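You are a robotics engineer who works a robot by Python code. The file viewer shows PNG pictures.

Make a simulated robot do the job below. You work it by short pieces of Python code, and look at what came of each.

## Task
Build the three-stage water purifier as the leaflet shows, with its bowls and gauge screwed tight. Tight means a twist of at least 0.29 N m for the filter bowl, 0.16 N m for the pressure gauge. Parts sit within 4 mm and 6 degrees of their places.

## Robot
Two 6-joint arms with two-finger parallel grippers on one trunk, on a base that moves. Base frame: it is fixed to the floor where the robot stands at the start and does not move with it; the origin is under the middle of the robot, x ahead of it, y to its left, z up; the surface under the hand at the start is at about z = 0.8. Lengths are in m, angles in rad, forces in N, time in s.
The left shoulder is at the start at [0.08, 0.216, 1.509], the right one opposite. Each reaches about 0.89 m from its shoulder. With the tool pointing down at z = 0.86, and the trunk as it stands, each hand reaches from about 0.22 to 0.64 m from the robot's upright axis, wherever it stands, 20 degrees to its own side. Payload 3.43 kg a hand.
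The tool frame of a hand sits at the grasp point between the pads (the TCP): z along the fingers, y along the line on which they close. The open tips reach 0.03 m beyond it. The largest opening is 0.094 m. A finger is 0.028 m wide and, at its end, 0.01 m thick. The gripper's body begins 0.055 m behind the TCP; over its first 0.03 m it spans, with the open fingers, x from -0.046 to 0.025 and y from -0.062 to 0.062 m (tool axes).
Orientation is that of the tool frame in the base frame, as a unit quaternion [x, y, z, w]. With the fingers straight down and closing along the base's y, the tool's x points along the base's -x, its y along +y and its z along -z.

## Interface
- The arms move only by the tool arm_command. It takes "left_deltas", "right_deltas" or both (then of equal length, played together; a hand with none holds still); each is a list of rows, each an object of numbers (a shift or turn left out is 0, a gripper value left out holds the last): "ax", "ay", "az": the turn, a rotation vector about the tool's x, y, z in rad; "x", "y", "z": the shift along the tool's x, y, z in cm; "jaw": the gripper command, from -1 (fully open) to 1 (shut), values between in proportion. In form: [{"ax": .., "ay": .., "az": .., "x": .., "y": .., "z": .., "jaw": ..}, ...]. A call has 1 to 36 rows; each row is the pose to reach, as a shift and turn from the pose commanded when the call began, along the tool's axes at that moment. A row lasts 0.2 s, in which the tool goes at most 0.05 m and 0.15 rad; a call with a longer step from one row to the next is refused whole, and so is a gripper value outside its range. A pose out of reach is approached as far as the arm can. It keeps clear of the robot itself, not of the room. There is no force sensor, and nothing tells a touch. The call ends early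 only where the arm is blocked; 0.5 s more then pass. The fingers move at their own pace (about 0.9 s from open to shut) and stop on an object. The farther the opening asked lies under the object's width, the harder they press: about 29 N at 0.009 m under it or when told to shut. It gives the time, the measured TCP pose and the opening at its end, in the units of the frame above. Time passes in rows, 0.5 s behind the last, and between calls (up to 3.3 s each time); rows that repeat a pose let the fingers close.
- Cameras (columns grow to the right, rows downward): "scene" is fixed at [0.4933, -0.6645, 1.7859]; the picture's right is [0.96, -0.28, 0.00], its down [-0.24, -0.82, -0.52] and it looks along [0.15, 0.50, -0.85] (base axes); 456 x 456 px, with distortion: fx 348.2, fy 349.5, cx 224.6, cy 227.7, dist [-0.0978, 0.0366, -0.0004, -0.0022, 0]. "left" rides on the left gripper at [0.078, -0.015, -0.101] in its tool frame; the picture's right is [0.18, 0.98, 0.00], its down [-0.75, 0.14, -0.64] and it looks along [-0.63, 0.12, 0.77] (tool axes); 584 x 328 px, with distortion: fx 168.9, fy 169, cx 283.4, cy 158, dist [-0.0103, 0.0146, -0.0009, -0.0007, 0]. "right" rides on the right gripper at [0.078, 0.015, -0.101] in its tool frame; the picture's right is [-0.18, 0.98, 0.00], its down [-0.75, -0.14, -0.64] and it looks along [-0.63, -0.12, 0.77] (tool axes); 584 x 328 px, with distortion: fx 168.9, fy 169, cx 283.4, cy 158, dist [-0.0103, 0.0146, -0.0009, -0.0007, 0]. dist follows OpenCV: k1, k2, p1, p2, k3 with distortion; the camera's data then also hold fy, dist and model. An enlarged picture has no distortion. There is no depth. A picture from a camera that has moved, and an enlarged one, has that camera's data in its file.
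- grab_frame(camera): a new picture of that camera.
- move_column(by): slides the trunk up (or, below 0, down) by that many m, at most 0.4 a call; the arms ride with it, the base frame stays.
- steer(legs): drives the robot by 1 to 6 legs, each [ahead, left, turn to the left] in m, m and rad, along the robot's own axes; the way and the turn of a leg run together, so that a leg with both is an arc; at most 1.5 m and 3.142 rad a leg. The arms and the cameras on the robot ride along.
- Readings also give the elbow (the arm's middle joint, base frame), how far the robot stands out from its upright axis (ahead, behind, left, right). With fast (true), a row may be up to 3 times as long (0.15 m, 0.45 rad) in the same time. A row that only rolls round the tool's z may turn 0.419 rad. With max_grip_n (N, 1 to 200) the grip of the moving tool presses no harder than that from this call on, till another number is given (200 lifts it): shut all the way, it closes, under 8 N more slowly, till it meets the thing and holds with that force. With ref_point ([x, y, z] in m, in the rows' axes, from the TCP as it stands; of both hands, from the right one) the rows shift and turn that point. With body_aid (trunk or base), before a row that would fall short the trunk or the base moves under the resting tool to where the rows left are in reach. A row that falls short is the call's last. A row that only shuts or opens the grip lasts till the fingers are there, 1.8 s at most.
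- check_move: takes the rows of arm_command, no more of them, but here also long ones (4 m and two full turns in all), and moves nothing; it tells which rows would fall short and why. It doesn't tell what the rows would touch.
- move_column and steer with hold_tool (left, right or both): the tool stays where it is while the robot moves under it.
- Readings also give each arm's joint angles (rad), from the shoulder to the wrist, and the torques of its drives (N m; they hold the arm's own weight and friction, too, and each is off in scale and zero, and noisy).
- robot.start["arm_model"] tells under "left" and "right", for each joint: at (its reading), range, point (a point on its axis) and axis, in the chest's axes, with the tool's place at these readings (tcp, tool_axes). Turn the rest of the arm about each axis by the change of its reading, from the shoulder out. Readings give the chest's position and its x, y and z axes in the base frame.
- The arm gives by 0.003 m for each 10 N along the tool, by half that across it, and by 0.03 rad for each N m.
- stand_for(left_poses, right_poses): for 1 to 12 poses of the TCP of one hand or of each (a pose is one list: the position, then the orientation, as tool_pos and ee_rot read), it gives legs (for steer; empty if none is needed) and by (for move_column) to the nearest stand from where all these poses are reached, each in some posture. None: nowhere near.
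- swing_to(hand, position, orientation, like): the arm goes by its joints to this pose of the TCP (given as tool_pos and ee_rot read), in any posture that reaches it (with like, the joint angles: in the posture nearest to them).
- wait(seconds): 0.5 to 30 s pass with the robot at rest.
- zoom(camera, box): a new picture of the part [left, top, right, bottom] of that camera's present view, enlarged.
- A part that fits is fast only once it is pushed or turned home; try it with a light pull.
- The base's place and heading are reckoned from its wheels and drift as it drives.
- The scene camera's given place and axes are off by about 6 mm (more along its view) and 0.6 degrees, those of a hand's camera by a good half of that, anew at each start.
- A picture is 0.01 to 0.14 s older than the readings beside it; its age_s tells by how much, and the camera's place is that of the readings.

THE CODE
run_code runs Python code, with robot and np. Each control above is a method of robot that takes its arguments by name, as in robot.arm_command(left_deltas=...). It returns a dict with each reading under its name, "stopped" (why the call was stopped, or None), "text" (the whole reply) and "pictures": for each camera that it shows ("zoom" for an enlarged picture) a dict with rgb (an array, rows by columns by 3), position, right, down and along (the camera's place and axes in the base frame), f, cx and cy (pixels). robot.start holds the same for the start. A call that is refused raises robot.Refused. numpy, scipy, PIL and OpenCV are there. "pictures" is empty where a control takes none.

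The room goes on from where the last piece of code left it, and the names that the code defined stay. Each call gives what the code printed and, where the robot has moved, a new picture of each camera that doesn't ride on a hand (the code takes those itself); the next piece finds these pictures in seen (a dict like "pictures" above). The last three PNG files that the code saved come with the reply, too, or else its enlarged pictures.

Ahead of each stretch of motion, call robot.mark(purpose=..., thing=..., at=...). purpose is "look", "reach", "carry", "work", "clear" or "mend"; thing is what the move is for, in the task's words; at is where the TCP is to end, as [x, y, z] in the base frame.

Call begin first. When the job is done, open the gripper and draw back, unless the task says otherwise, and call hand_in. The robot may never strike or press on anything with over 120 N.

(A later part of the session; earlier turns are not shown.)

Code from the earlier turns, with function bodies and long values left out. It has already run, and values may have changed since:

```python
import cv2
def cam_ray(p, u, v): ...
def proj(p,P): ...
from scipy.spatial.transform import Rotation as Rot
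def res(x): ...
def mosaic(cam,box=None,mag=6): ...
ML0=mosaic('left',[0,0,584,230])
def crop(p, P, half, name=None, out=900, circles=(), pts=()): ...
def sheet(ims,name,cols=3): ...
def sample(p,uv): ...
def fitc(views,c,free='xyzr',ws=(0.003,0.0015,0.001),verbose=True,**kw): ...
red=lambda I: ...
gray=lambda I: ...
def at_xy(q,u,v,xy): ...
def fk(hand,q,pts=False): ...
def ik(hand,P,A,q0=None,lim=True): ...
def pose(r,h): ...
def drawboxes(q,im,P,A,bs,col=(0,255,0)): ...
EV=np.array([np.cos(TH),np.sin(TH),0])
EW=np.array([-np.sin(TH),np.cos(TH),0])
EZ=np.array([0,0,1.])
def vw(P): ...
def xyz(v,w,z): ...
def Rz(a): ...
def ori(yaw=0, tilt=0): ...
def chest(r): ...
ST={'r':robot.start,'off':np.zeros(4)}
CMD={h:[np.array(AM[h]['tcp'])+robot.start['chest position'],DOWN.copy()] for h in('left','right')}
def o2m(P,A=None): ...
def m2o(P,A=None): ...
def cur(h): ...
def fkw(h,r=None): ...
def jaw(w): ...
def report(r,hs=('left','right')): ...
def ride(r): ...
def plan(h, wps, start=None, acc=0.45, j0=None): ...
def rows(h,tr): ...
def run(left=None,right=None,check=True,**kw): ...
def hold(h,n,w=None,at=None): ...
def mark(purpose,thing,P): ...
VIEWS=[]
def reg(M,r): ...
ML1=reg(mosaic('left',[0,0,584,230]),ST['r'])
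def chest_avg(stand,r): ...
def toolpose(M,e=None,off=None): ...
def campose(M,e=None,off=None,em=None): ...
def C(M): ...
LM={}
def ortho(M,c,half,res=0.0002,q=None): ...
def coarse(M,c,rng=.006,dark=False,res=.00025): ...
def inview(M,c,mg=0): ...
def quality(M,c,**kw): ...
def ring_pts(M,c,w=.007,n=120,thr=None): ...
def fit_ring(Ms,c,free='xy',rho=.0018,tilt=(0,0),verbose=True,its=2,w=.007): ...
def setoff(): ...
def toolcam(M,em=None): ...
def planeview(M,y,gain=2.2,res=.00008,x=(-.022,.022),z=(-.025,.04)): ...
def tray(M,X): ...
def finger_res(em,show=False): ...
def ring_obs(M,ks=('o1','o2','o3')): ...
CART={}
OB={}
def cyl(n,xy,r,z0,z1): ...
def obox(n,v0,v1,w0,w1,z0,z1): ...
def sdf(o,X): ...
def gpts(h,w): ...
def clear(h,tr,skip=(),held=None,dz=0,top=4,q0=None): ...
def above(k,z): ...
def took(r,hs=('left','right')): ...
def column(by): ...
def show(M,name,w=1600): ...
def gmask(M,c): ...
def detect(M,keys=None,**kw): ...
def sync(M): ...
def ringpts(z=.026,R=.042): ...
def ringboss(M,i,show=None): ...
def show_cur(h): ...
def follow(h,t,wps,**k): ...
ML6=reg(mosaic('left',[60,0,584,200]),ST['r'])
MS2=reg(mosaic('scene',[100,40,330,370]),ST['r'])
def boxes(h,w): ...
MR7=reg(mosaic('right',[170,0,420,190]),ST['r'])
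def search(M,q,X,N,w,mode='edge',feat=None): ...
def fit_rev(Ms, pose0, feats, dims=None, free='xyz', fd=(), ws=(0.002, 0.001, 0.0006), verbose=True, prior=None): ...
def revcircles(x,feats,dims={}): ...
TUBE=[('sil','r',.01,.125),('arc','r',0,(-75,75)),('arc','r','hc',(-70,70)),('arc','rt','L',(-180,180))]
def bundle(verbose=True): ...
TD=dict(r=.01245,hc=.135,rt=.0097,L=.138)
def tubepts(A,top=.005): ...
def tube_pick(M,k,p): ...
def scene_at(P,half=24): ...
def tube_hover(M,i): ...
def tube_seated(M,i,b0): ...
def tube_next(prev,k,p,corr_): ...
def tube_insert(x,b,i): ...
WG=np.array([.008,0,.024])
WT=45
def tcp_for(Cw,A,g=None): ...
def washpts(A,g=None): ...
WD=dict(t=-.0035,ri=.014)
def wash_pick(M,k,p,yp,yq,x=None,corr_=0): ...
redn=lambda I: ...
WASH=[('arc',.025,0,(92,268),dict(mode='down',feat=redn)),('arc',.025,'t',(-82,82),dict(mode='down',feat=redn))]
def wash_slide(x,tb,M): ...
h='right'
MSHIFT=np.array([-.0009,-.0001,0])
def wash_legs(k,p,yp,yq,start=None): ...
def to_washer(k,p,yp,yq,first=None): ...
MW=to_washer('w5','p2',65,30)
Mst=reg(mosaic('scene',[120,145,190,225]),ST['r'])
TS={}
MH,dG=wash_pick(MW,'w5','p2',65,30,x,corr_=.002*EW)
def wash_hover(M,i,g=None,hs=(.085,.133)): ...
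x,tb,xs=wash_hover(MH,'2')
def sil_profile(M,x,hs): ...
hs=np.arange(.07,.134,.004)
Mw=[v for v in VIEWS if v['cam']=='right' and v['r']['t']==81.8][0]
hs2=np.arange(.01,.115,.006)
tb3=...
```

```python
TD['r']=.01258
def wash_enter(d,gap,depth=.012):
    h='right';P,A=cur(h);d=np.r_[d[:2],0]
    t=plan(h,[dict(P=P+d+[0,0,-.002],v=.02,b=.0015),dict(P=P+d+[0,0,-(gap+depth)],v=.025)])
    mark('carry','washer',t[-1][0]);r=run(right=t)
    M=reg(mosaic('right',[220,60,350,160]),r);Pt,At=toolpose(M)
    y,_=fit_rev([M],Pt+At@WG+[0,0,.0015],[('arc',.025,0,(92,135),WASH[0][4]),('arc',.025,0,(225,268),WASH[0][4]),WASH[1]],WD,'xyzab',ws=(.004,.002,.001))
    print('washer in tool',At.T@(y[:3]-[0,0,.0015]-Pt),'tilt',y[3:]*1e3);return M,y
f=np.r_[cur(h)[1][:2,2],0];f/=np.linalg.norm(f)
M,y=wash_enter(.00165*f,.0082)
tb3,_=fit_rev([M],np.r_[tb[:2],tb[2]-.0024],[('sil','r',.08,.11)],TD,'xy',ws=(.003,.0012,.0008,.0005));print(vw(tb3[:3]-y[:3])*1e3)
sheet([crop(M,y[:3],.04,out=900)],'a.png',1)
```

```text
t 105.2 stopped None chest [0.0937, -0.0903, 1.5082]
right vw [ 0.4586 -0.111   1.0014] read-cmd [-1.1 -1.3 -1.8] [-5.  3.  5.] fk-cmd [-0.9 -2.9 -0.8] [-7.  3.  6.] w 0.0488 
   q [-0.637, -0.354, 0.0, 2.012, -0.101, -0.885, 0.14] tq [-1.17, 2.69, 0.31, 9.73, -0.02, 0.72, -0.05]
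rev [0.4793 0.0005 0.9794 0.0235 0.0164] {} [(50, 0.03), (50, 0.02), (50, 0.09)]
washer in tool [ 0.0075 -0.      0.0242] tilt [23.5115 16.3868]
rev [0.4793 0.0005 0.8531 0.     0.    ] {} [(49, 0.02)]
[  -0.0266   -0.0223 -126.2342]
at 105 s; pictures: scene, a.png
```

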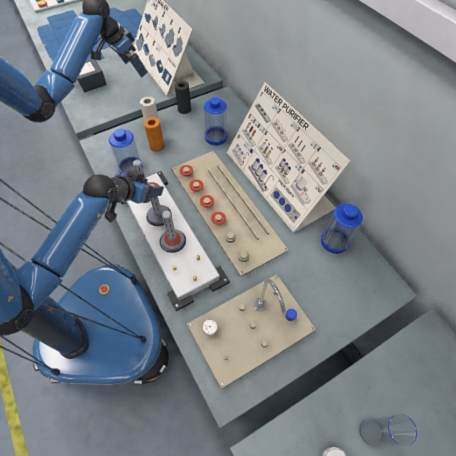

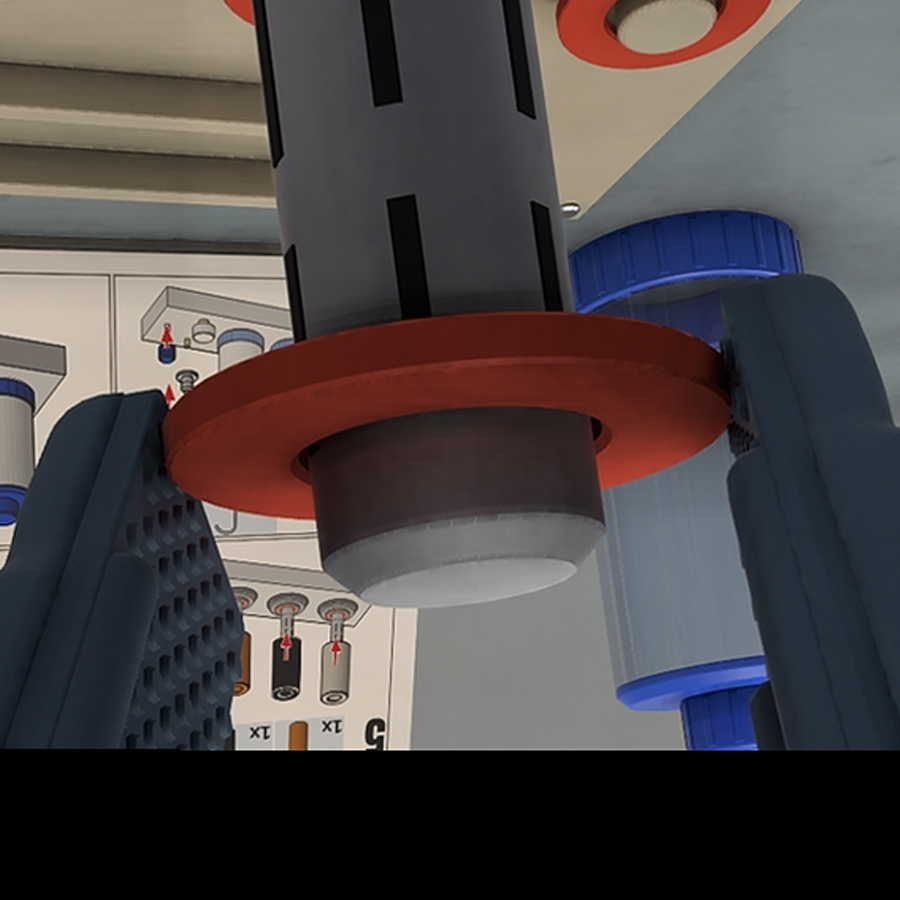

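```python
mark('clear','washer',cur(h)[0]);MW=to_washer('w4','p1',70,30)
x,_=fit_rev([MW],np.r_[LM['w4']['c'][:2],.8243],WASH,WD,'xyz',ws=(.005,.003,.0015,.0008));print(LM['w4']['c'])
Msa=scene_at(TS['2'][:3],30)
sheet([crop(MW,x[:3],.04,out=600,circles=revcircles(x,WASH,WD)),crop(Msa,TS['2'][:3],.07,out=600)],'a.png',2)
```

```text
right 15 rows; ik err 0.0000 q4min 0.83 q6max 1.30 q7 -1.69 0.16 ['tube2:10mm finger@4', 'w4:19mm finger@14', 'w4peg:25mm finger@14', 'board2:32mm finger@14', 'table:36mm finger@14']
t 109.1 stopped None chest [0.0938, -0.0904, 1.5082]
right vw [ 0.6285 -0.2231  0.874 ] read-cmd [-0.3 -2.2 -1.8] [-5. -3.  4.] fk-cmd [ 1.  -3.1 -0.5] [-5. -4.  4.] w 0.0639 
   q [0.093, 0.337, 0.0, 0.827, 0.864, -1.108, -1.702] tq [-0.97, 12.7, 0.41, 7.91, 0.73, -0.13, 0.01]
rev [ 0.6669 -0.0571  0.8248  0.      0.    ] {} [(50, 0.07), (50, 0.09)]
[ 0.667 -0.055  0.828  0.011]
at 109 s; pictures: scene, a.png
```

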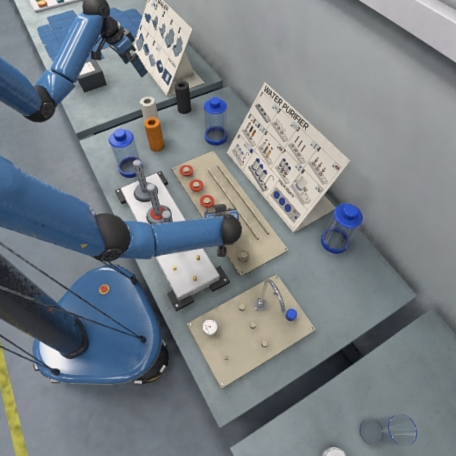

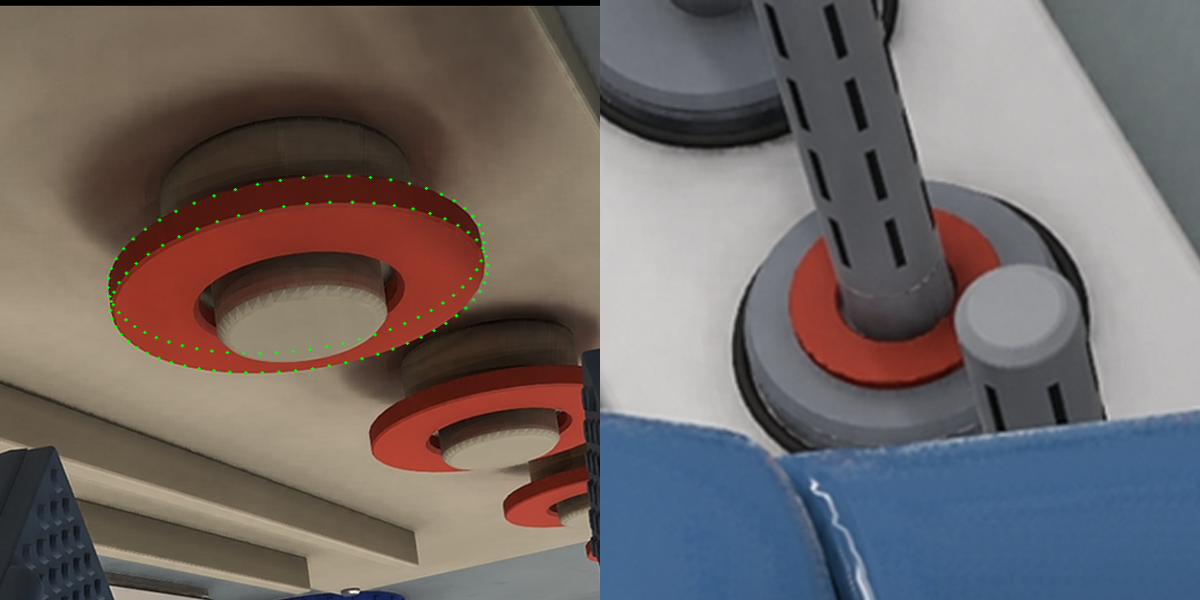

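```python
_clear=clear
def clear(h,tr,need=None,**k):
    import io,contextlib,re
    s=io.StringIO()
    with contextlib.redirect_stdout(s): qs=_clear(h,tr,**k)
    txt=s.getvalue();print(txt,end='');m=min(int(v) for v in re.findall(r':(-?\d+)mm',txt));e=float(re.search(r'ik err ([\d.]+)',txt).group(1))
    need=NEED if need is None else need
    if m<need or e>.0005: raise RuntimeError('path too close or out of reach')
    return qs
NEED=4
MH,dG=wash_pick(MW,'w4','p1',70,30,x,corr_=.0025*EW+.001*EV+[0,0,.002])
def wash_hover(M,i,g=None,hs=(.085,.128),hz=0):
    Pt,At=toolpose(M);g=WG if g is None else g;Ms=scene_at(Pt+At@g)
    x,_=fit_rev([M],Pt+At@g+[0,0,.0015],WASH,WD,'xyzab',ws=(.005,.003,.0015,.0008))
    tb,_=fit_rev([M],np.r_[TS[i][:2],.8537],[('sil','r',*hs)],TD,'xy',ws=(.004,.002,.001,.0005))
    tb,_=fit_rev([M],tb,[('sil','r',*hs),('arc','r','hc',(-60,60))],TD,'xyz',ws=(.0015,.001,.0005))
    print('washer in tool',At.T@(x[:3]-[0,0,.0015]-Pt),'tilt',x[3:]*1e3);print('HAND tube top - washer top (v,w,z) mm',vw(tb[:3]+[0,0,.138]-x[:3])*1e3)
    gap=x[2]-tb[2]-.138
    xs,_=fit_rev([Ms],np.r_[x[:2]+TS[i][:2]-tb[:2],.8549+.138+gap,x[3:]],[('arc',.025,0,(-180,180),WASH[0][4])],WD,'xy',ws=(.002,.001,.0005));print('SCENE tube - washer',vw(TS[i][:3]-xs[:3])[:2]*1e3)
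    sheet([crop(M,x[:3],.04,out=750,circles=revcircles(x,WASH,WD)+revcircles(tb,TUBE[2:],TD)),crop(Ms,x[:3],.045,out=750,circles=revcircles(xs,WASH[:1],WD)+revcircles(TS[i],TUBE[2:3],TD))],'a.png',2)
    return x,tb,xs
x,tb,xs=wash_hover(MH,'1')
```

```text
vs nominal [-0.8744  0.5698  0.7886]
right 15 rows; ik err 0.0000 q4min 0.63 q6max 1.30 q7 -1.79 0.47 ['tube1:11mm finger@14', 'manifold:23mm camera@0', 'w3:30mm held@0', 'tube3:37mm camera@7']
t 112.2 stopped None chest [0.0938, -0.0904, 1.5082]
right vw [ 0.633  -0.2134  0.8464] read-cmd [-0.9 -2.  -0.8] [-7. -1.  4.] fk-cmd [-0.8 -2.7 -0.6] [-7. -1.  3.] w 0.0486 
   q [0.068, 0.445, 0.0, 0.543, 0.946, -0.983, -1.843] tq [-1.06, 13.8, 0.4, 6.8, 0.75, -0.24, -0.05]
t 115.7 stopped None chest [0.0937, -0.0904, 1.5082]
right vw [ 0.4584 -0.0013  1.0236] read-cmd [ 0.1 -3.2 -2.8] [-4. -1.  5.] fk-cmd [-1.  -4.3 -2.6] [-5. -2.  6.] w 0.0486 
   q [-0.929, -0.14, 0.0, 1.895, -0.33, -1.038, 0.461] tq [-0.59, 6.52, 0.46, 8.95, -0.18, 0.75, -0.09]
rev [ 0.4561  0.1075  0.9998 -0.0025 -0.0229] {} [(50, 0.04), (50, 0.04)]
rev [0.4596 0.1102 0.8537 0.     0.    ] {} [(41, 0.03)]
rev [0.4596 0.1103 0.8539 0.     0.    ] {} [(40, 0.03), (50, 0.12)]
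washer in tool [0.0061 0.0001 0.0258] tilt [ -2.5445 -22.9371]
HAND tube top - washer top (v,w,z) mm [ 4.0523  1.8692 -7.9259]
rev [ 0.4519  0.1052  1.0008 -0.0025 -0.0229] {} [(18, 0.15)]
SCENE tube - washer [3.12   0.9599]
at 116 s; pictures: scene, a.png
```

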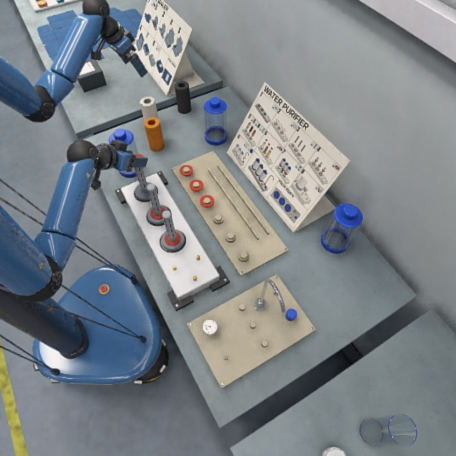

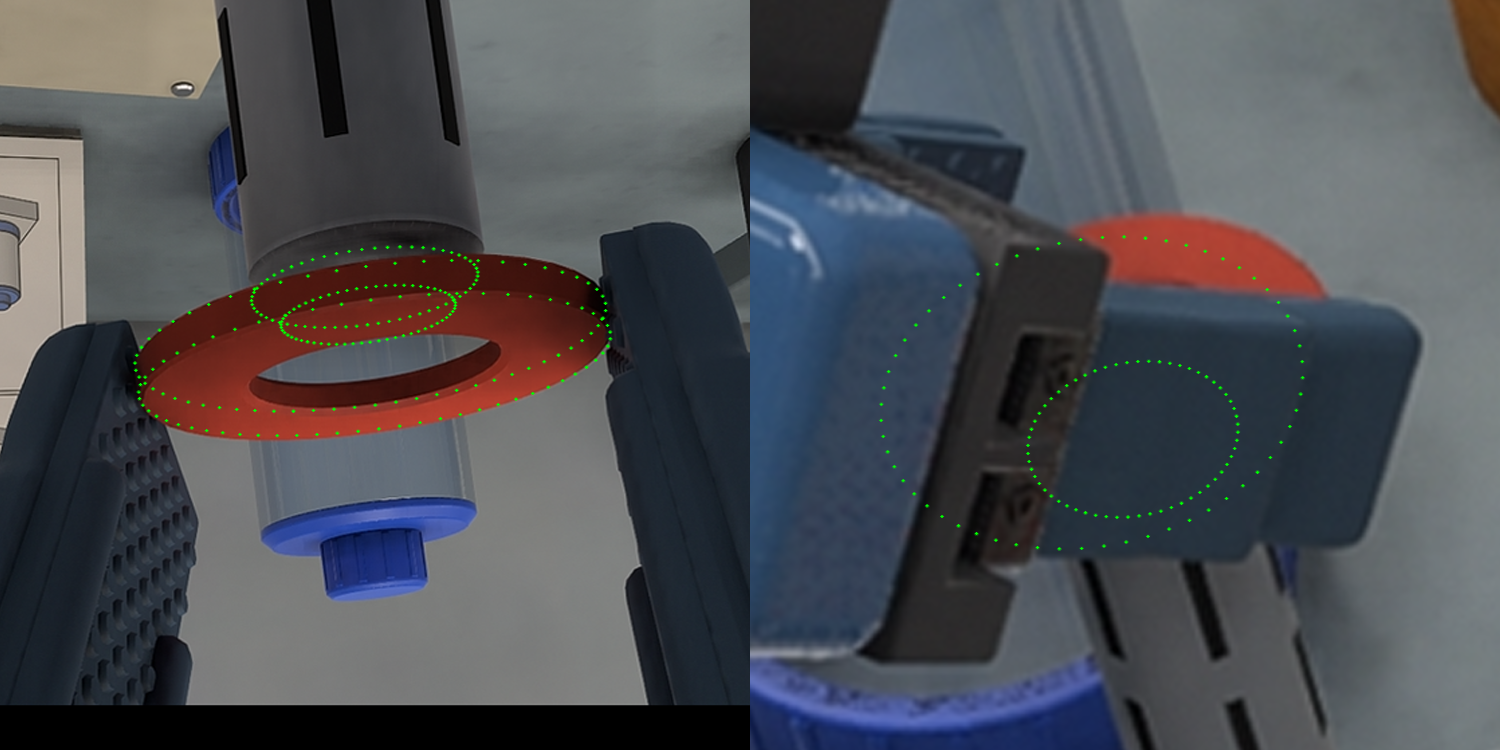

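```python
def draw_sil(q,x,r,h0,h1):
    o=q['position'];ax=Rot.from_rotvec([x[3],x[4],0]).as_matrix()[:,2];e1=(o-x[:3])-ax*((o-x[:3])@ax);D=np.linalg.norm(e1);e1/=D;e2=np.cross(ax,e1);al=np.arccos(r/D)
    for s in(1,-1):
        X=x[:3]+np.outer(np.linspace(h0,h1,20),ax)+r*(np.cos(al)*e1+s*np.sin(al)*e2)
        for u in proj(q,X): cv2.circle(q['im'],tuple(np.round(u*8).astype(int)),8,(0,255,0),-1,cv2.LINE_AA,3)
    return q
tb,_=fit_rev([MH],np.r_[.4565,.1088,.8515],[('sil','r',.09,.13)],TD,'xy',ws=(.0008,.0005))
tb,_=fit_rev([MH],tb,[('sil','r',.09,.13),('arc','r','hc',(-60,60))],TD,'xyz',ws=(.001,.0005))
print(vw(tb[:3]+[0,0,.138]-x[:3])*1e3);gap=x[2]-tb[2]-.138;Ms=scene_at(x[:3])
xs,_=fit_rev([Ms],np.r_[x[:2]+TS['1'][:2]-tb[:2],.8549+.138+gap,x[3:]],[('arc',.025,0,(125,190),WASH[0][4])],WD,'xy',ws=(.002,.001,.0005));print('SCENE tube - washer',vw(TS['1'][:3]-xs[:3])[:2]*1e3)
sheet([draw_sil(crop(MH,x[:3],.04,out=750,circles=revcircles(tb,TUBE[2:],TD)),tb,TD['r'],.09,.133),crop(Ms,x[:3],.045,out=750,circles=revcircles(xs,WASH[:1],WD))],'a.png',2)
print(sil_profile(MH,tb,np.arange(.09,.134,.004)).round(2).T)
```

```text
rev [0.455  0.1073 0.8515 0.     0.    ] {} [(50, 0.03)]
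rev [0.4549 0.1073 0.8516 0.     0.    ] {} [(50, 0.02), (48, 0.16)]
[ -1.227    0.0126 -10.1694]
rev [ 0.4562  0.1054  1.0031 -0.0025 -0.0229] {} [(45, 0.01)]
SCENE tube - washer [-1.1305  1.6818]
[[12.56 12.52 12.6  12.64 12.6  12.56 12.52 12.52 12.44 12.48 12.64 12.36]
 [12.56 12.56 12.56 12.6  12.6  12.6  12.6  12.6  12.56 12.52 12.6  12.6 ]]
at 116 s; pictures: a.png
```

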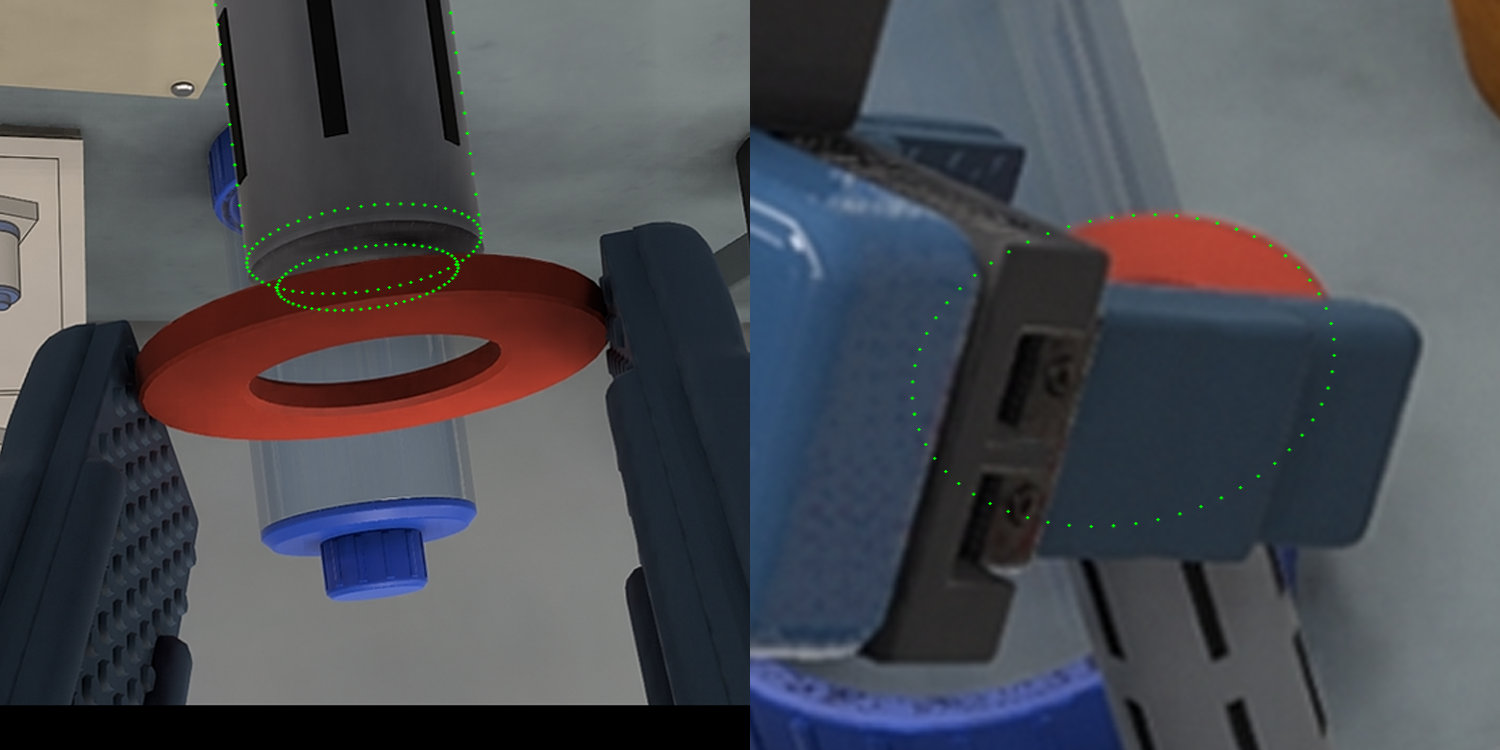

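```python
M,y=wash_enter(-.0013*EV+.00005*EW,.0085)
sheet([crop(M,y[:3],.04,out=700)],'a.png',1)
def occl(h,q,targets):
    c,Ac=chest_avg(ST['stand'],ST['r']);c,Ac=o2m(c,Ac);P,A,J=fk(h,q,True);J=np.vstack([J[1],J[3],J[5],P])@Ac.T+c;o=C(MS2)['position']
    X=np.vstack([J[i]+np.outer(np.linspace(0,1,15),J[i+1]-J[i]) for i in range(3)]);out=[]
    for T_ in targets: d=(T_-o)/np.linalg.norm(T_-o);out.append(np.linalg.norm(np.cross(X-o,d),axis=1).min()-.06)
    return np.round(out,2)
for v,w_,z,yaw,tl_ in((.68,-.6,1.17,0,45),(.62,-.68,1.15,-20,45),(.6,-.72,1.14,-30,40),(.7,-.5,1.2,0,45),(.55,-.75,1.12,-40,35)):
    q=clear('right',[(xyz(v,w_,z),ori(yaw,tl_),0)],top=1)[0];print((v,w_,z),occl('right',q,[above('B3',.85),above('B3',1.0),above('B2',.85),above('B1',.85)]))
```

```text
t 117.2 stopped None chest [0.0935, -0.0904, 1.5082]
right vw [ 0.4571 -0.0012  1.0031] read-cmd [-1.5 -3.6 -2.1] [-4. -1.  5.] fk-cmd [-1.3 -3.5 -0.9] [-3. -3.  7.] w 0.0486 
   q [-0.934, -0.143, 0.0, 1.838, -0.346, -0.981, 0.49] tq [-0.91, 6.42, 0.41, 9.21, -0.36, 0.76, 0.0]
rev [ 0.4474  0.1024  0.9826 -0.0463  0.0338] {} [(49, 0.11), (50, 0.09), (32, 0.13)]
washer in tool [0.0114 0.0008 0.0182] tilt [-46.2727  33.7675]
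right 1 rows; ik err 0.0000 q4min 1.66 q6max 1.42 q7 -0.54 -0.54 ['tap:150mm finger@0']
(0.68, -0.6, 1.17) [-0.01  0.03  0.03  0.08]
right 1 rows; ik err 0.0000 q4min 1.71 q6max 1.32 q7 -0.36 -0.36 ['tap:117mm finger@0']
(0.62, -0.68, 1.15) [0.02 0.07 0.06 0.1 ]
right 1 rows; ik err 0.0000 q4min 1.64 q6max 1.36 q7 -0.23 -0.23 ['tap:128mm finger@0']
(0.6, -0.72, 1.14) [0.03 0.08 0.07 0.11]
right 1 rows; ik err 0.0000 q4min 1.84 q6max 1.48 q7 -0.33 -0.33 ['tap:186mm finger@0']
(0.7, -0.5, 1.2) [-0.04 -0.02 -0.02  0.02]
right 1 rows; ik err 0.0000 q4min 1.64 q6max 1.41 q7 -0.14 -0.14 ['tap:140mm finger@0']
(0.55, -0.75, 1.12) [0.05 0.09 0.09 0.12]
at 117 s; pictures: scene, a.png
```

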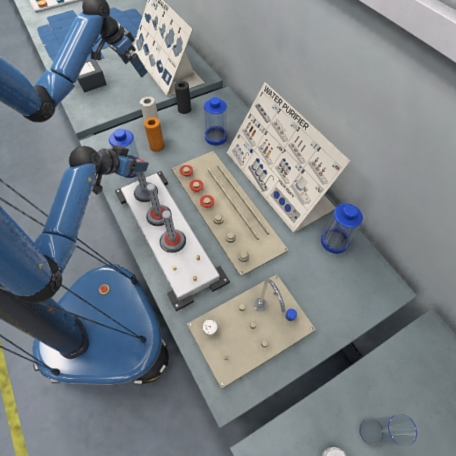

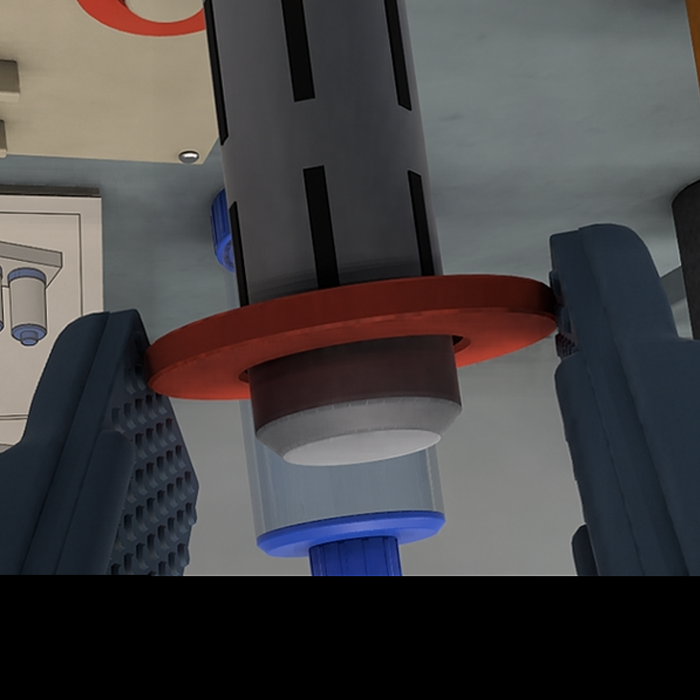

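```python
CAR=[('sil','r',.005,.115),('arc','r',0,(-70,70)),('arc','r','hc',(-70,70)),('arc','ri','hi',(120,240)),('arc','rt','L',(110,250))]
CD=dict(r=.029,hc=.120,ri=.0135,hi=.120,rt=.027,L=.122)
CP_={}
for k,vs in(('white',[ML6,ML1,MS2]),('black',[ML6,ML1,MS2]),('orange',[ML1,ML0,MS2])):
    CP_[k],d=fit_rev(vs,np.r_[CART[k][:2],.8045],CAR[:4],CD,'xyz',('r','hc','ri','hi'),ws=(.003,.0015,.0008));print(vw(CP_[k]))
x=CP_['white'];sheet([draw_sil(crop(M_,x[:3]+[0,0,.07],.08,out=700,circles=revcircles(x,CAR,d)),x,d['r'],0,.12) for M_ in(ML6,MS2)],'b.png',2)
CT=20
P,A=cur('right');tr_=hold('right',1,w=.064);tr_+=follow('right',tr_,[dict(P=above(P,1.05),v=.12,b=.02),dict(P=xyz(.53,-.2,1.1),A=ori(15,45),b=.1),dict(P=xyz(.61,-.55,1.15),A=ori(-15,45),b=.1),dict(P=xyz(.61,-.70,1.15),A=ori(-25,45))])
clear('right',tr_)
tl=plan('left',[dict(P=above(CP_['white'],.985),A=ori(10,CT),w=.08,v=.15)]);clear('left',tl);clear('left',[(above(CP_['white'],z),ori(10,CT),jaw(.08)) for z in(.95,.914)],skip=['white'])
tl=hold('left',len(tr_)-len(tl))+tl
```

```text
rev [0.5399 0.4763 0.8027 0.     0.    ] {'r': 0.02909, 'hc': 0.12078, 'ri': 0.01365, 'hi': 0.12083} [(50, 0.04), (50, 0.07), (50, 0.04), (50, 0.03), (36, 0.05), (50, 0.31), (50, 0.08), (50, 0.04), (45, 0.07), (48, 0.26), (50, 0.11), (50, 0.22)]
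[0.6331 0.3428 0.8027]
rev [0.6886 0.5331 0.8021 0.     0.    ] {'r': 0.02878, 'hc': 0.12164, 'ri': 0.01345, 'hi': 0.12182} [(40, 0.07), (50, 0.25), (50, 0.44), (36, 0.48), (45, 0.35), (50, 0.16), (50, 0.06), (50, 0.04), (43, 0.08), (50, 0.07), (50, 0.05), (50, 0.04)]
[0.7908 0.3647 0.8021]
rev [0.5347 0.3499 0.8023 0.     0.    ] {'r': 0.0289, 'hc': 0.12211, 'ri': 0.01338, 'hi': 0.1223} [(50, 0.03), (50, 0.25), (50, 0.04), (50, 0.04), (50, 0.09), (50, 0.16), (50, 0.27), (50, 0.27), (38, 0.06), (45, 0.11), (32, 0.07), (50, 0.04)]
[0.5997 0.2208 0.8023]
right 24 rows; ik err 0.0000 q4min 1.70 q6max 1.38 q7 -0.3 0.5 ['tube1:18mm finger@0', 'tube2:44mm finger@0', 'bowlA:60mm finger@0', 'knobA:81mm finger@0']
left 7 rows; ik err 0.0000 q4min 1.36 q6max 1.77 q7 -0.32 -0.27 ['white:26mm finger@6', 'orange:58mm finger@6', 'black:115mm finger@6', 'bowlA:124mm camera@6']
left 2 rows; ik err 0.0000 q4min 1.10 q6max 1.25 q7 -0.35 -0.33 ['orange:38mm finger@1', 'table:75mm finger@1', 'bowlA:91mm camera@1', 'knobA:109mm forearm@1']
at 117 s; pictures: b.png
```

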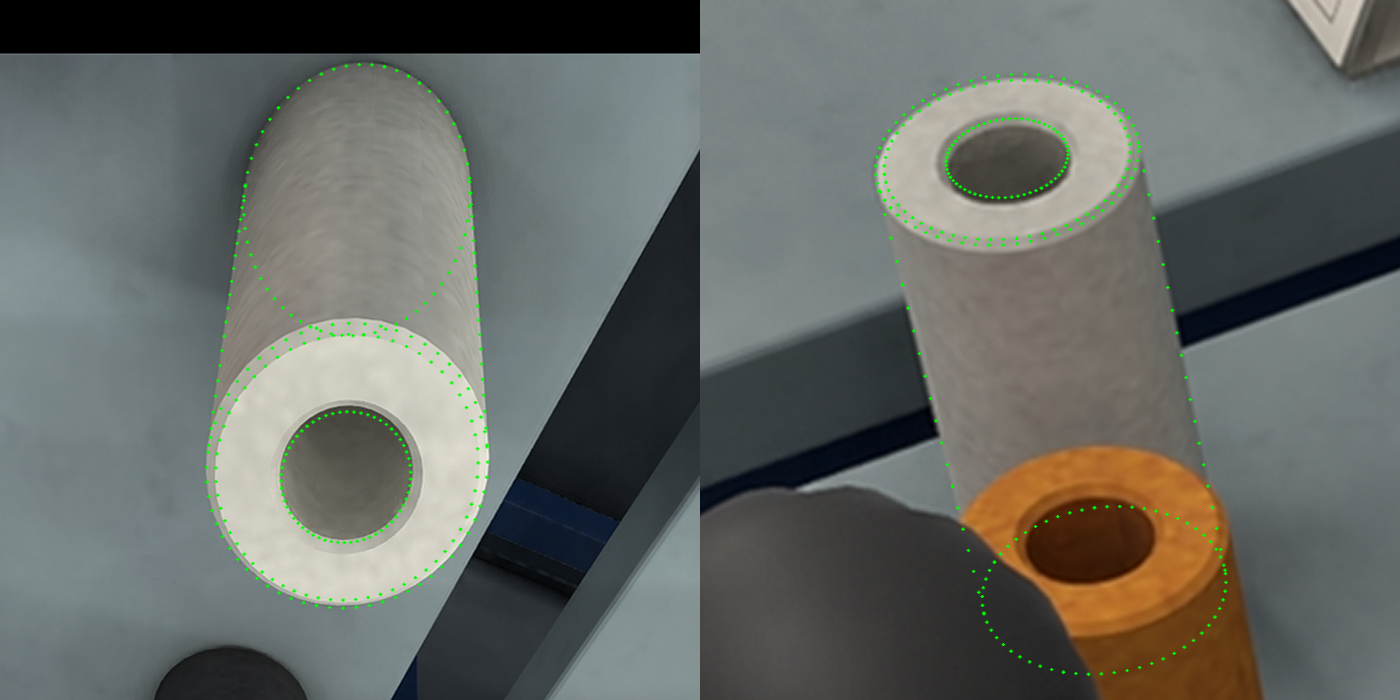

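```python
mark('clear','washer',tr_[-1][0]);r=run(tl,tr_)
MC=reg(mosaic('left',[200,0,400,190]),r);MS3=reg(mosaic('scene',[110,140,240,320]),r)
CD=dict(r=.029,hc=.1215,ri=.0135,hi=.1215,rt=.027,L=.1235)
x,d=fit_rev([MC],CP_['white'],CAR[:4]+[('arc','rt','L',(-70,70))],CD,'xyz',('hc','ri','hi','rt','L'),ws=(.003,.0015,.0008,.0005))
sheet([draw_sil(crop(MC,x[:3]+[0,0,.08],.08,out=800,circles=revcircles(x,CAR,d)),x,d['r'],0,.12),crop(MS3,xyz(.468,-.11,.9),.19,out=800)],'a.png',2)
```

```text
t 123.3 stopped None chest [0.0939, -0.0905, 1.5082]
left vw [0.6331 0.3428 0.985 ] read-cmd [ 2.3 -0.3  0.5] [-1. -0.  4.] fk-cmd [ 3.2 -0.7  2.1] [-0. -2.  1.] w 0.0811 
   q [0.483, 0.332, 0.0, 1.36, 0.108, -1.358, -0.314] tq [0.75, 18.56, 0.49, 6.26, 0.09, 0.3, -0.09]
right vw [ 0.61 -0.7   1.15] read-cmd [ 0.3 -3.8  2.3] [-0.  2.  9.] fk-cmd [ 1.5 -3.5  3. ] [-1.  3.  7.] w 0.0635 
   q [0.773, 0.36, 0.0, 1.698, 0.246, -1.312, -0.312] tq [-1.11, 14.08, 0.36, 9.14, 0.3, 0.71, -0.03]
rev [0.5394 0.4759 0.8044 0.     0.    ] {'hc': 0.12035, 'ri': 0.01373, 'hi': 0.12048, 'rt': 0.02932, 'L': 0.12638} [(50, 0.05), (45, 0.04), (50, 0.05), (50, 0.02), (42, 0.16)]
at 123 s; pictures: scene, a.png
```

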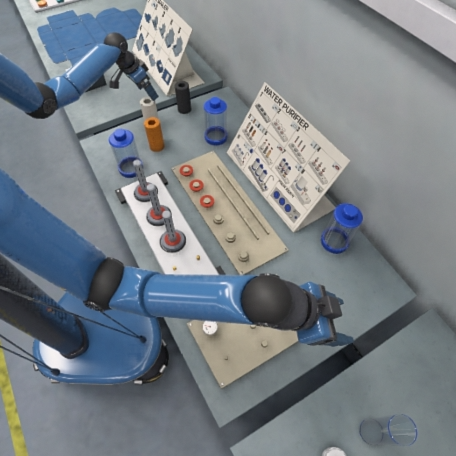

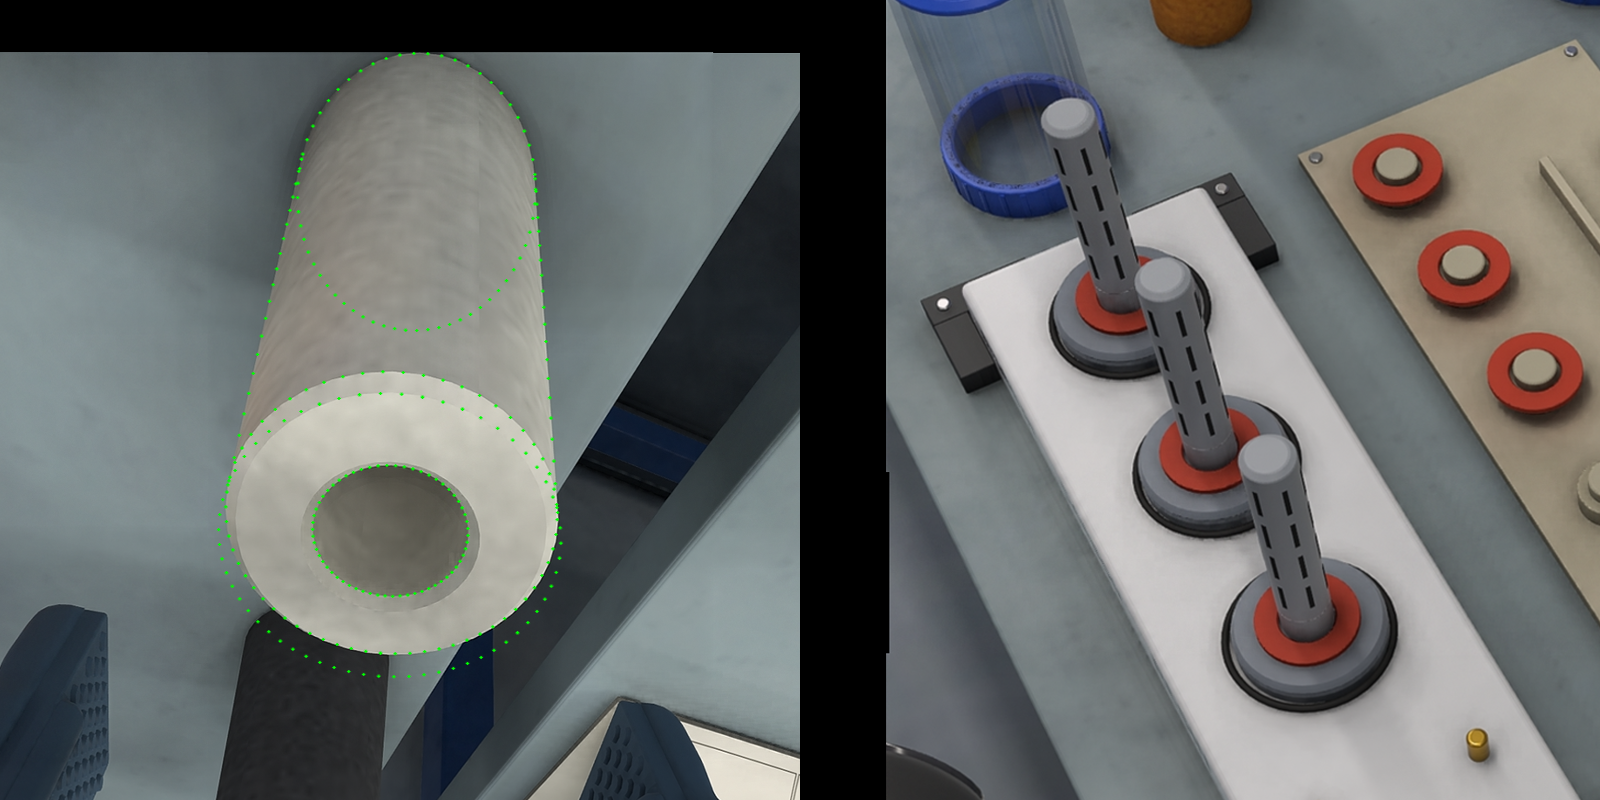

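```python
CD=dict(r=.029,hc=.1204,ri=.0137,hi=.1204,rt=.027,L=.1224);CAR=CAR[:4];GH=.1104
def cartpts(A):
    a=np.linspace(0,6.28,20);return np.array([[.029*np.cos(t),.029*np.sin(t),z] for t in a for z in np.linspace(-GH-.002,.012,10)]+[[.0137*np.cos(t),.0137*np.sin(t),-GH-.002] for t in a])@A
h='left';x,_=fit_rev([MC],x,CAR,CD,'xyz',ws=(.001,.0005));Pt,At=toolpose(MC);Pc,A=cur(h);G_=Pc+(x[:3]+[0,0,GH]-Pt);print((G_-Pc)*1e3)
t=plan(h,[dict(P=above(G_,Pc[2]-.02),v=.12,b=.01),dict(P=G_,v=.1)]);t+=hold(h,1,at=t[-1])+hold(h,1,w=0,at=t[-1])
H_=above(TS['1'],.993+.006+.002+GH);A2=ori(0,CT)
t2=follow(h,t,[dict(P=G_+[0,0,.02],v=.08,b=.004),dict(P=above(G_,1.135),b=.07),dict(P=above(H_,1.128),A=A2,b=.012),dict(P=H_,v=.06)])
OB.pop('white');clear(h,[(P,A_,jaw(.058)) for P,A_,_ in t2],held=cartpts(A),skip=['table'])
print(robot.check_move(left_deltas=rows(h,t+t2))['text'])
mark('reach','white cartridge',G_);r=run(left=t,max_grip_n=15)
if r and .054<r['left_gripper_width']<.06:
    mark('carry','white cartridge',H_);r=run(left=t2)
    MH=reg(mosaic('left',[200,0,400,190]),r);Ms=scene_at(H_-[0,0,.09],30);show(MH,'a.png',900);show(Ms,'b.png',800)
```

```text
rev [0.5393 0.4759 0.8046 0.     0.    ] {} [(50, 0.04), (45, 0.06), (50, 0.06), (50, 0.02)]
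[ -3.5175  -0.2317 -71.86  ]
left 20 rows; ik err 0.0000 q4min 1.15 q6max 1.94 q7 -0.35 0.34 ['tube1:6mm held@19', 'knobA:30mm held@13', 'orange:49mm finger@0', 'bowlA:49mm held@14']
every row is in reach
t 126.7 stopped None chest [0.0936, -0.0906, 1.5082]
left vw [0.6296 0.3434 0.9131] read-cmd [ 5.6 -0.2  1.9] [-2.  2. -0.] fk-cmd [ 5.  -0.9  1.6] [-2. -1. -0.] w 0.0594 
   q [0.485, 0.356, 0.0, 1.096, 0.119, -1.122, -0.346] tq [0.47, 18.59, 0.26, 5.81, 0.15, 0.43, -0.03]
t 131.2 stopped None chest [0.0937, -0.0905, 1.5082]
left vw [0.4671 0.0019 1.1114] read-cmd [5.3 0.5 2.1] [-2. -5.  3.] fk-cmd [ 5.6 -0.6  2.6] [ 1. -4.  2.] w 0.0594 
   q [-0.408, -0.101, 0.0, 2.32, -0.145, -1.89, 0.34] tq [0.62, 8.83, 0.14, 5.96, -0.03, 0.33, -0.09]
at 131 s; pictures: scene, a.png, b.png
```

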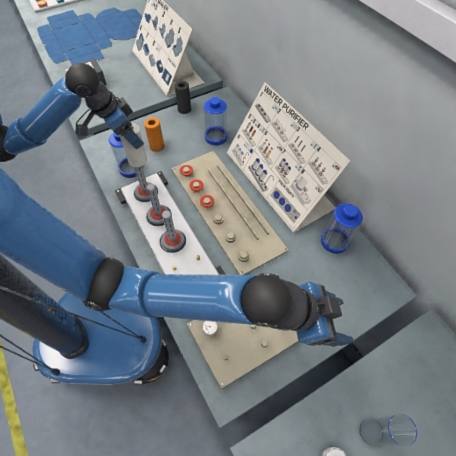

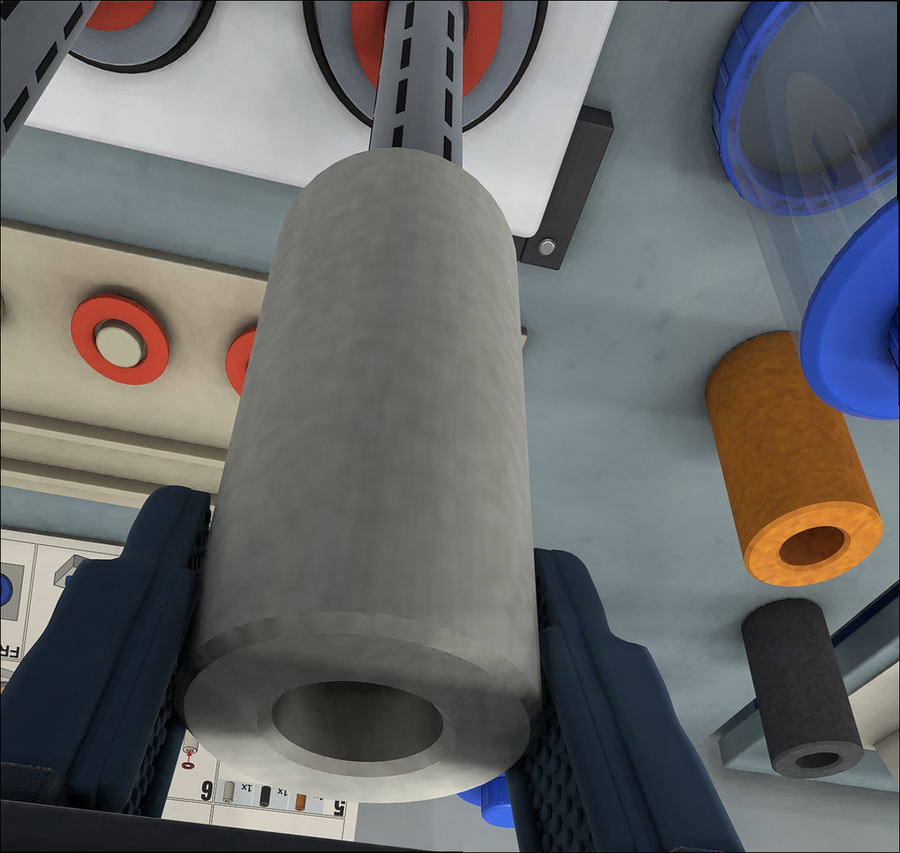

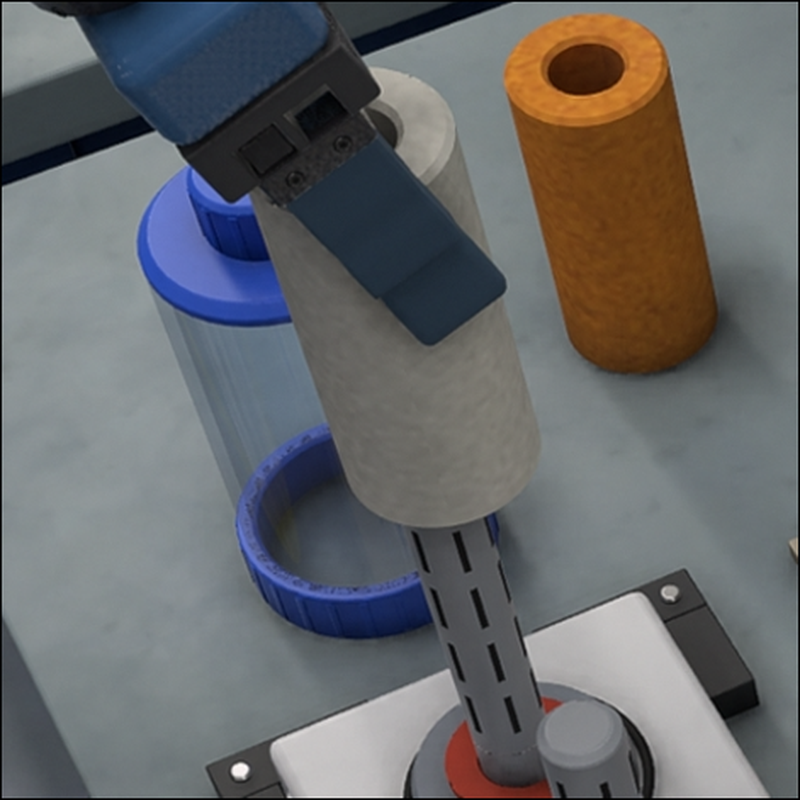

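```python
def axis_of(x): return Rot.from_rotvec([x[3],x[4],0]).as_matrix()[:,2]
def meet(fits,z):
    # fits: (view, rev pose); the axis where the cameras' planes cross, at height z
    N=[];D=[]
    for M_,x in fits:
        o=C(M_)['position'];n=np.cross(x[:3]-o,axis_of(x));n/=np.linalg.norm(n);N.append(n);D.append(n@o)
    P=np.linalg.solve(np.vstack(N+[EZ]),D+[z]);ax=np.cross(*N);ax/=ax[2];return P,ax
def sil_fit(M_,x0,r,h0,h1,free='xy',ws=(.004,.002,.001,.0005),extra=[],dims={}):
    return fit_rev([M_],x0,[('sil',r,h0,h1)]+extra,dims,free,ws=ws)[0]
def cart_hover(MH,Ms,i,off0=np.zeros(3)):
    Pt,At=toolpose(MH)
    xh,_=fit_rev([MH],Pt-[0,0,GH],[('sil','r',.004,.07),CAR[1],CAR[2],('arc','ri','hi',(100,260))],CD,'xyzab',ws=(.005,.003,.0015,.0008,.0005))
    xs,_=fit_rev([Ms],xh,[('sil','r',.004,.075),CAR[1]],CD,'xyzab',ws=(.004,.002,.001,.0005),prior=lambda z,D:np.r_[(z[:3]-xh[:3])/.02,(z[3:]-xh[3:])/.1])
    th=sil_fit(MH,np.r_[TS[i][:2],.8549],TD['r'],.025,.085,ws=(.003,.0015,.0007));ts=sil_fit(Ms,TS[i],TD['r'],.03,.10,ws=(.0015,.0007))
    Pb,ax=meet([(MH,xh),(Ms,xs)],xh[2]);Tb,_=meet([(MH,th),(Ms,ts)],xh[2])
    print('in tool',At.T@(xh[:3]+GH*axis_of(xh)-Pt),'z hand, scene',xh[2],xs[2],'\nhand only: tube-bottom',vw(th[:3]-xh[:3])[:2]*1e3,'lean',vw(axis_of(xh))[:2]*1e3,'\nboth: tube-bottom',vw(Tb-Pb)[:2]*1e3,'lean',vw(ax)[:2]*1e3)
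    sheet([draw_sil(draw_sil(crop(M_,xh[:3]+[0,0,.02],s_,out=800,circles=revcircles(x_,CAR[1:3],CD)),x_,.029,0,.12),t_,TD['r'],.02,.1) for M_,x_,t_,s_ in((MH,xh,th,.11),(Ms,xs,ts,.1))],'a.png',2)
    return Pb,ax,Tb,xh
Pb,ax,Tb,xh=cart_hover(MH,Ms,'1')
```

```text
rev [ 0.459   0.1063  1.0036  0.0018 -0.0033] {} [(48, 0.03), (43, 0.04), (46, 0.04), (50, 0.02)]
rev [ 0.46    0.1079  1.0005  0.0086 -0.0021] {} [(48, 0.03), (45, 0.03)]
rev [0.4551 0.1079 0.8549 0.     0.    ] {} [(50, 0.04)]
rev [0.4541 0.1173 0.8549 0.     0.    ] {} [(44, 0.09)]
in tool [ 0.0016 -0.0002 -0.0008] z hand, scene 1.0036368868687575 1.0004844449644559 
hand only: tube-bottom [-3.3652  2.3929] lean [-3.6549 -1.0195] 
both: tube-bottom [-5.1132  2.1809] lean [-2.7749 -0.921 ]
at 131 s; pictures: a.png
```

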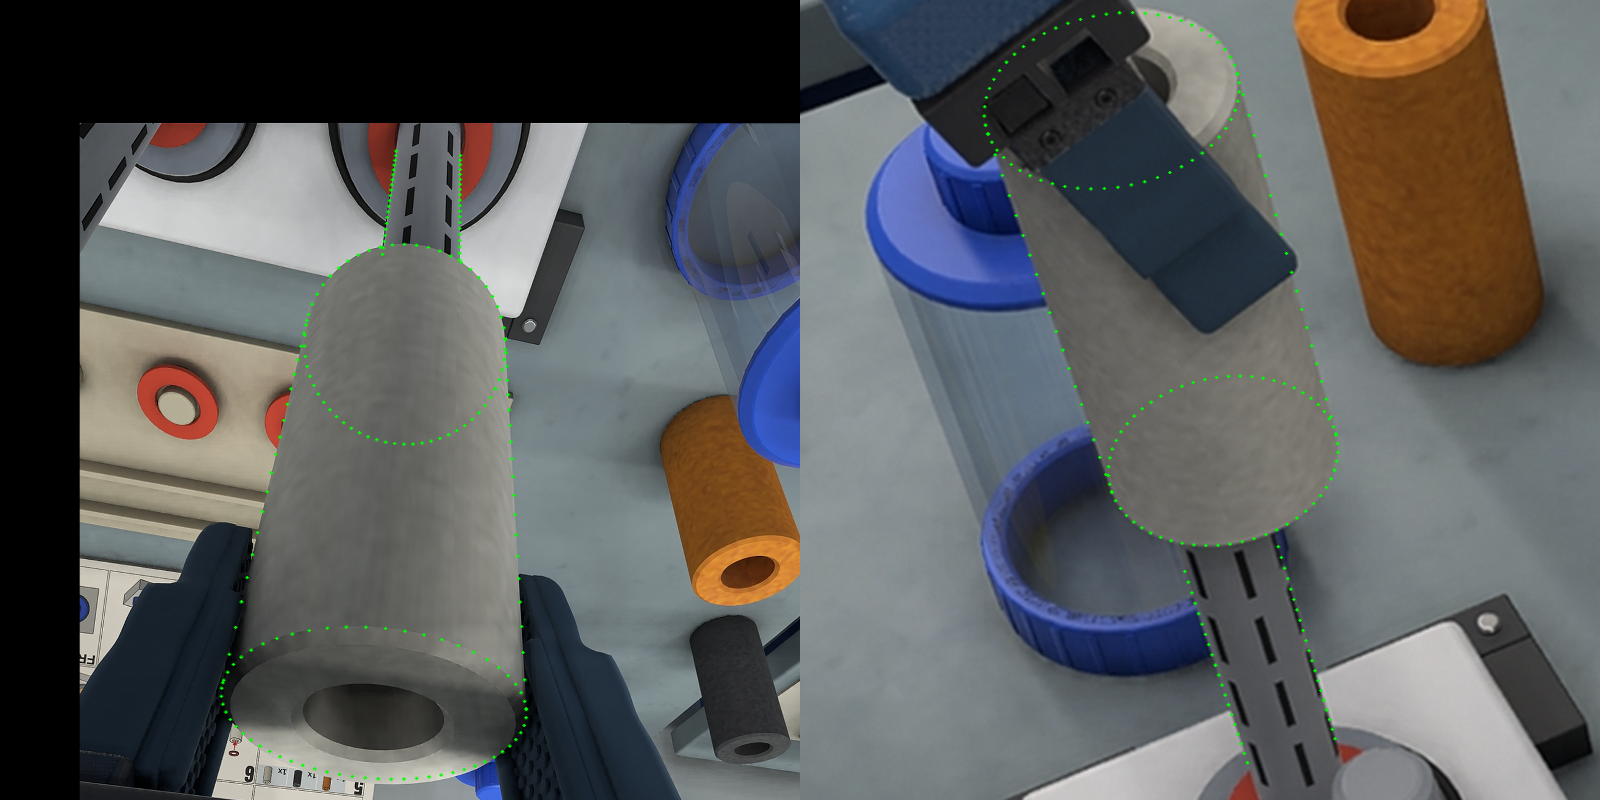

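```python
def cart_fix(Pb,ax,Tb,dz,gain=1.):
    h='left';P,A=cur(h);Rf=Rot.from_rotvec(np.cross(ax,EZ)*gain).as_matrix();rel=GH*ax
    return P-rel+np.r_[(Tb-Pb)[:2],0]+Rf@rel+[0,0,dz],Rf@A
P1,A1=cart_fix(Pb,ax,Tb,-.002)
t=plan(h,[dict(P=P1,A=A1,v=.03,b=.002),dict(P=P1-[0,0,.018],v=.03)]);mark('carry','white cartridge',above(P1,.858+.002+GH));r=run(left=t)
MH=reg(mosaic('left',[220,0,380,190]),r);Ms=scene_at(P1-[0,0,.1],30);Pb,ax,Tb,xh=cart_hover(MH,Ms,'1')
```

```text
t 132.7 stopped None chest [0.0936, -0.0906, 1.5082]
left vw [0.4623 0.0042 1.0914] read-cmd [ 5.1 -1.5  2.3] [-0. -8.  3.] fk-cmd [ 5.2 -1.7  2.5] [ 0. -7.  3.] w 0.0594 
   q [-0.41, -0.147, 0.0, 2.293, -0.141, -1.817, 0.354] tq [0.22, 7.0, 0.1, 5.6, -0.09, 0.44, -0.07]
rev [ 0.4536  0.1062  0.9835 -0.0001 -0.0043] {} [(50, 0.04), (48, 0.05), (49, 0.04), (50, 0.02)]
rev [ 0.4543  0.1072  0.9812  0.0016 -0.0037] {} [(46, 0.03), (50, 0.03)]
rev [0.4558 0.1073 0.8549 0.     0.    ] {} [(32, 0.04)]
rev [0.4543 0.114  0.8549 0.     0.    ] {} [(40, 0.07)]
in tool [ 0.0016 -0.0002 -0.0008] z hand, scene 0.9835296568620792 0.98123707485017 
hand only: tube-bottom [2.4412 0.5485] lean [-4.1792  1.0923] 
both: tube-bottom [0.4995 0.3303] lean [-3.7003  1.1461]
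at 133 s; pictures: scene, a.png
```

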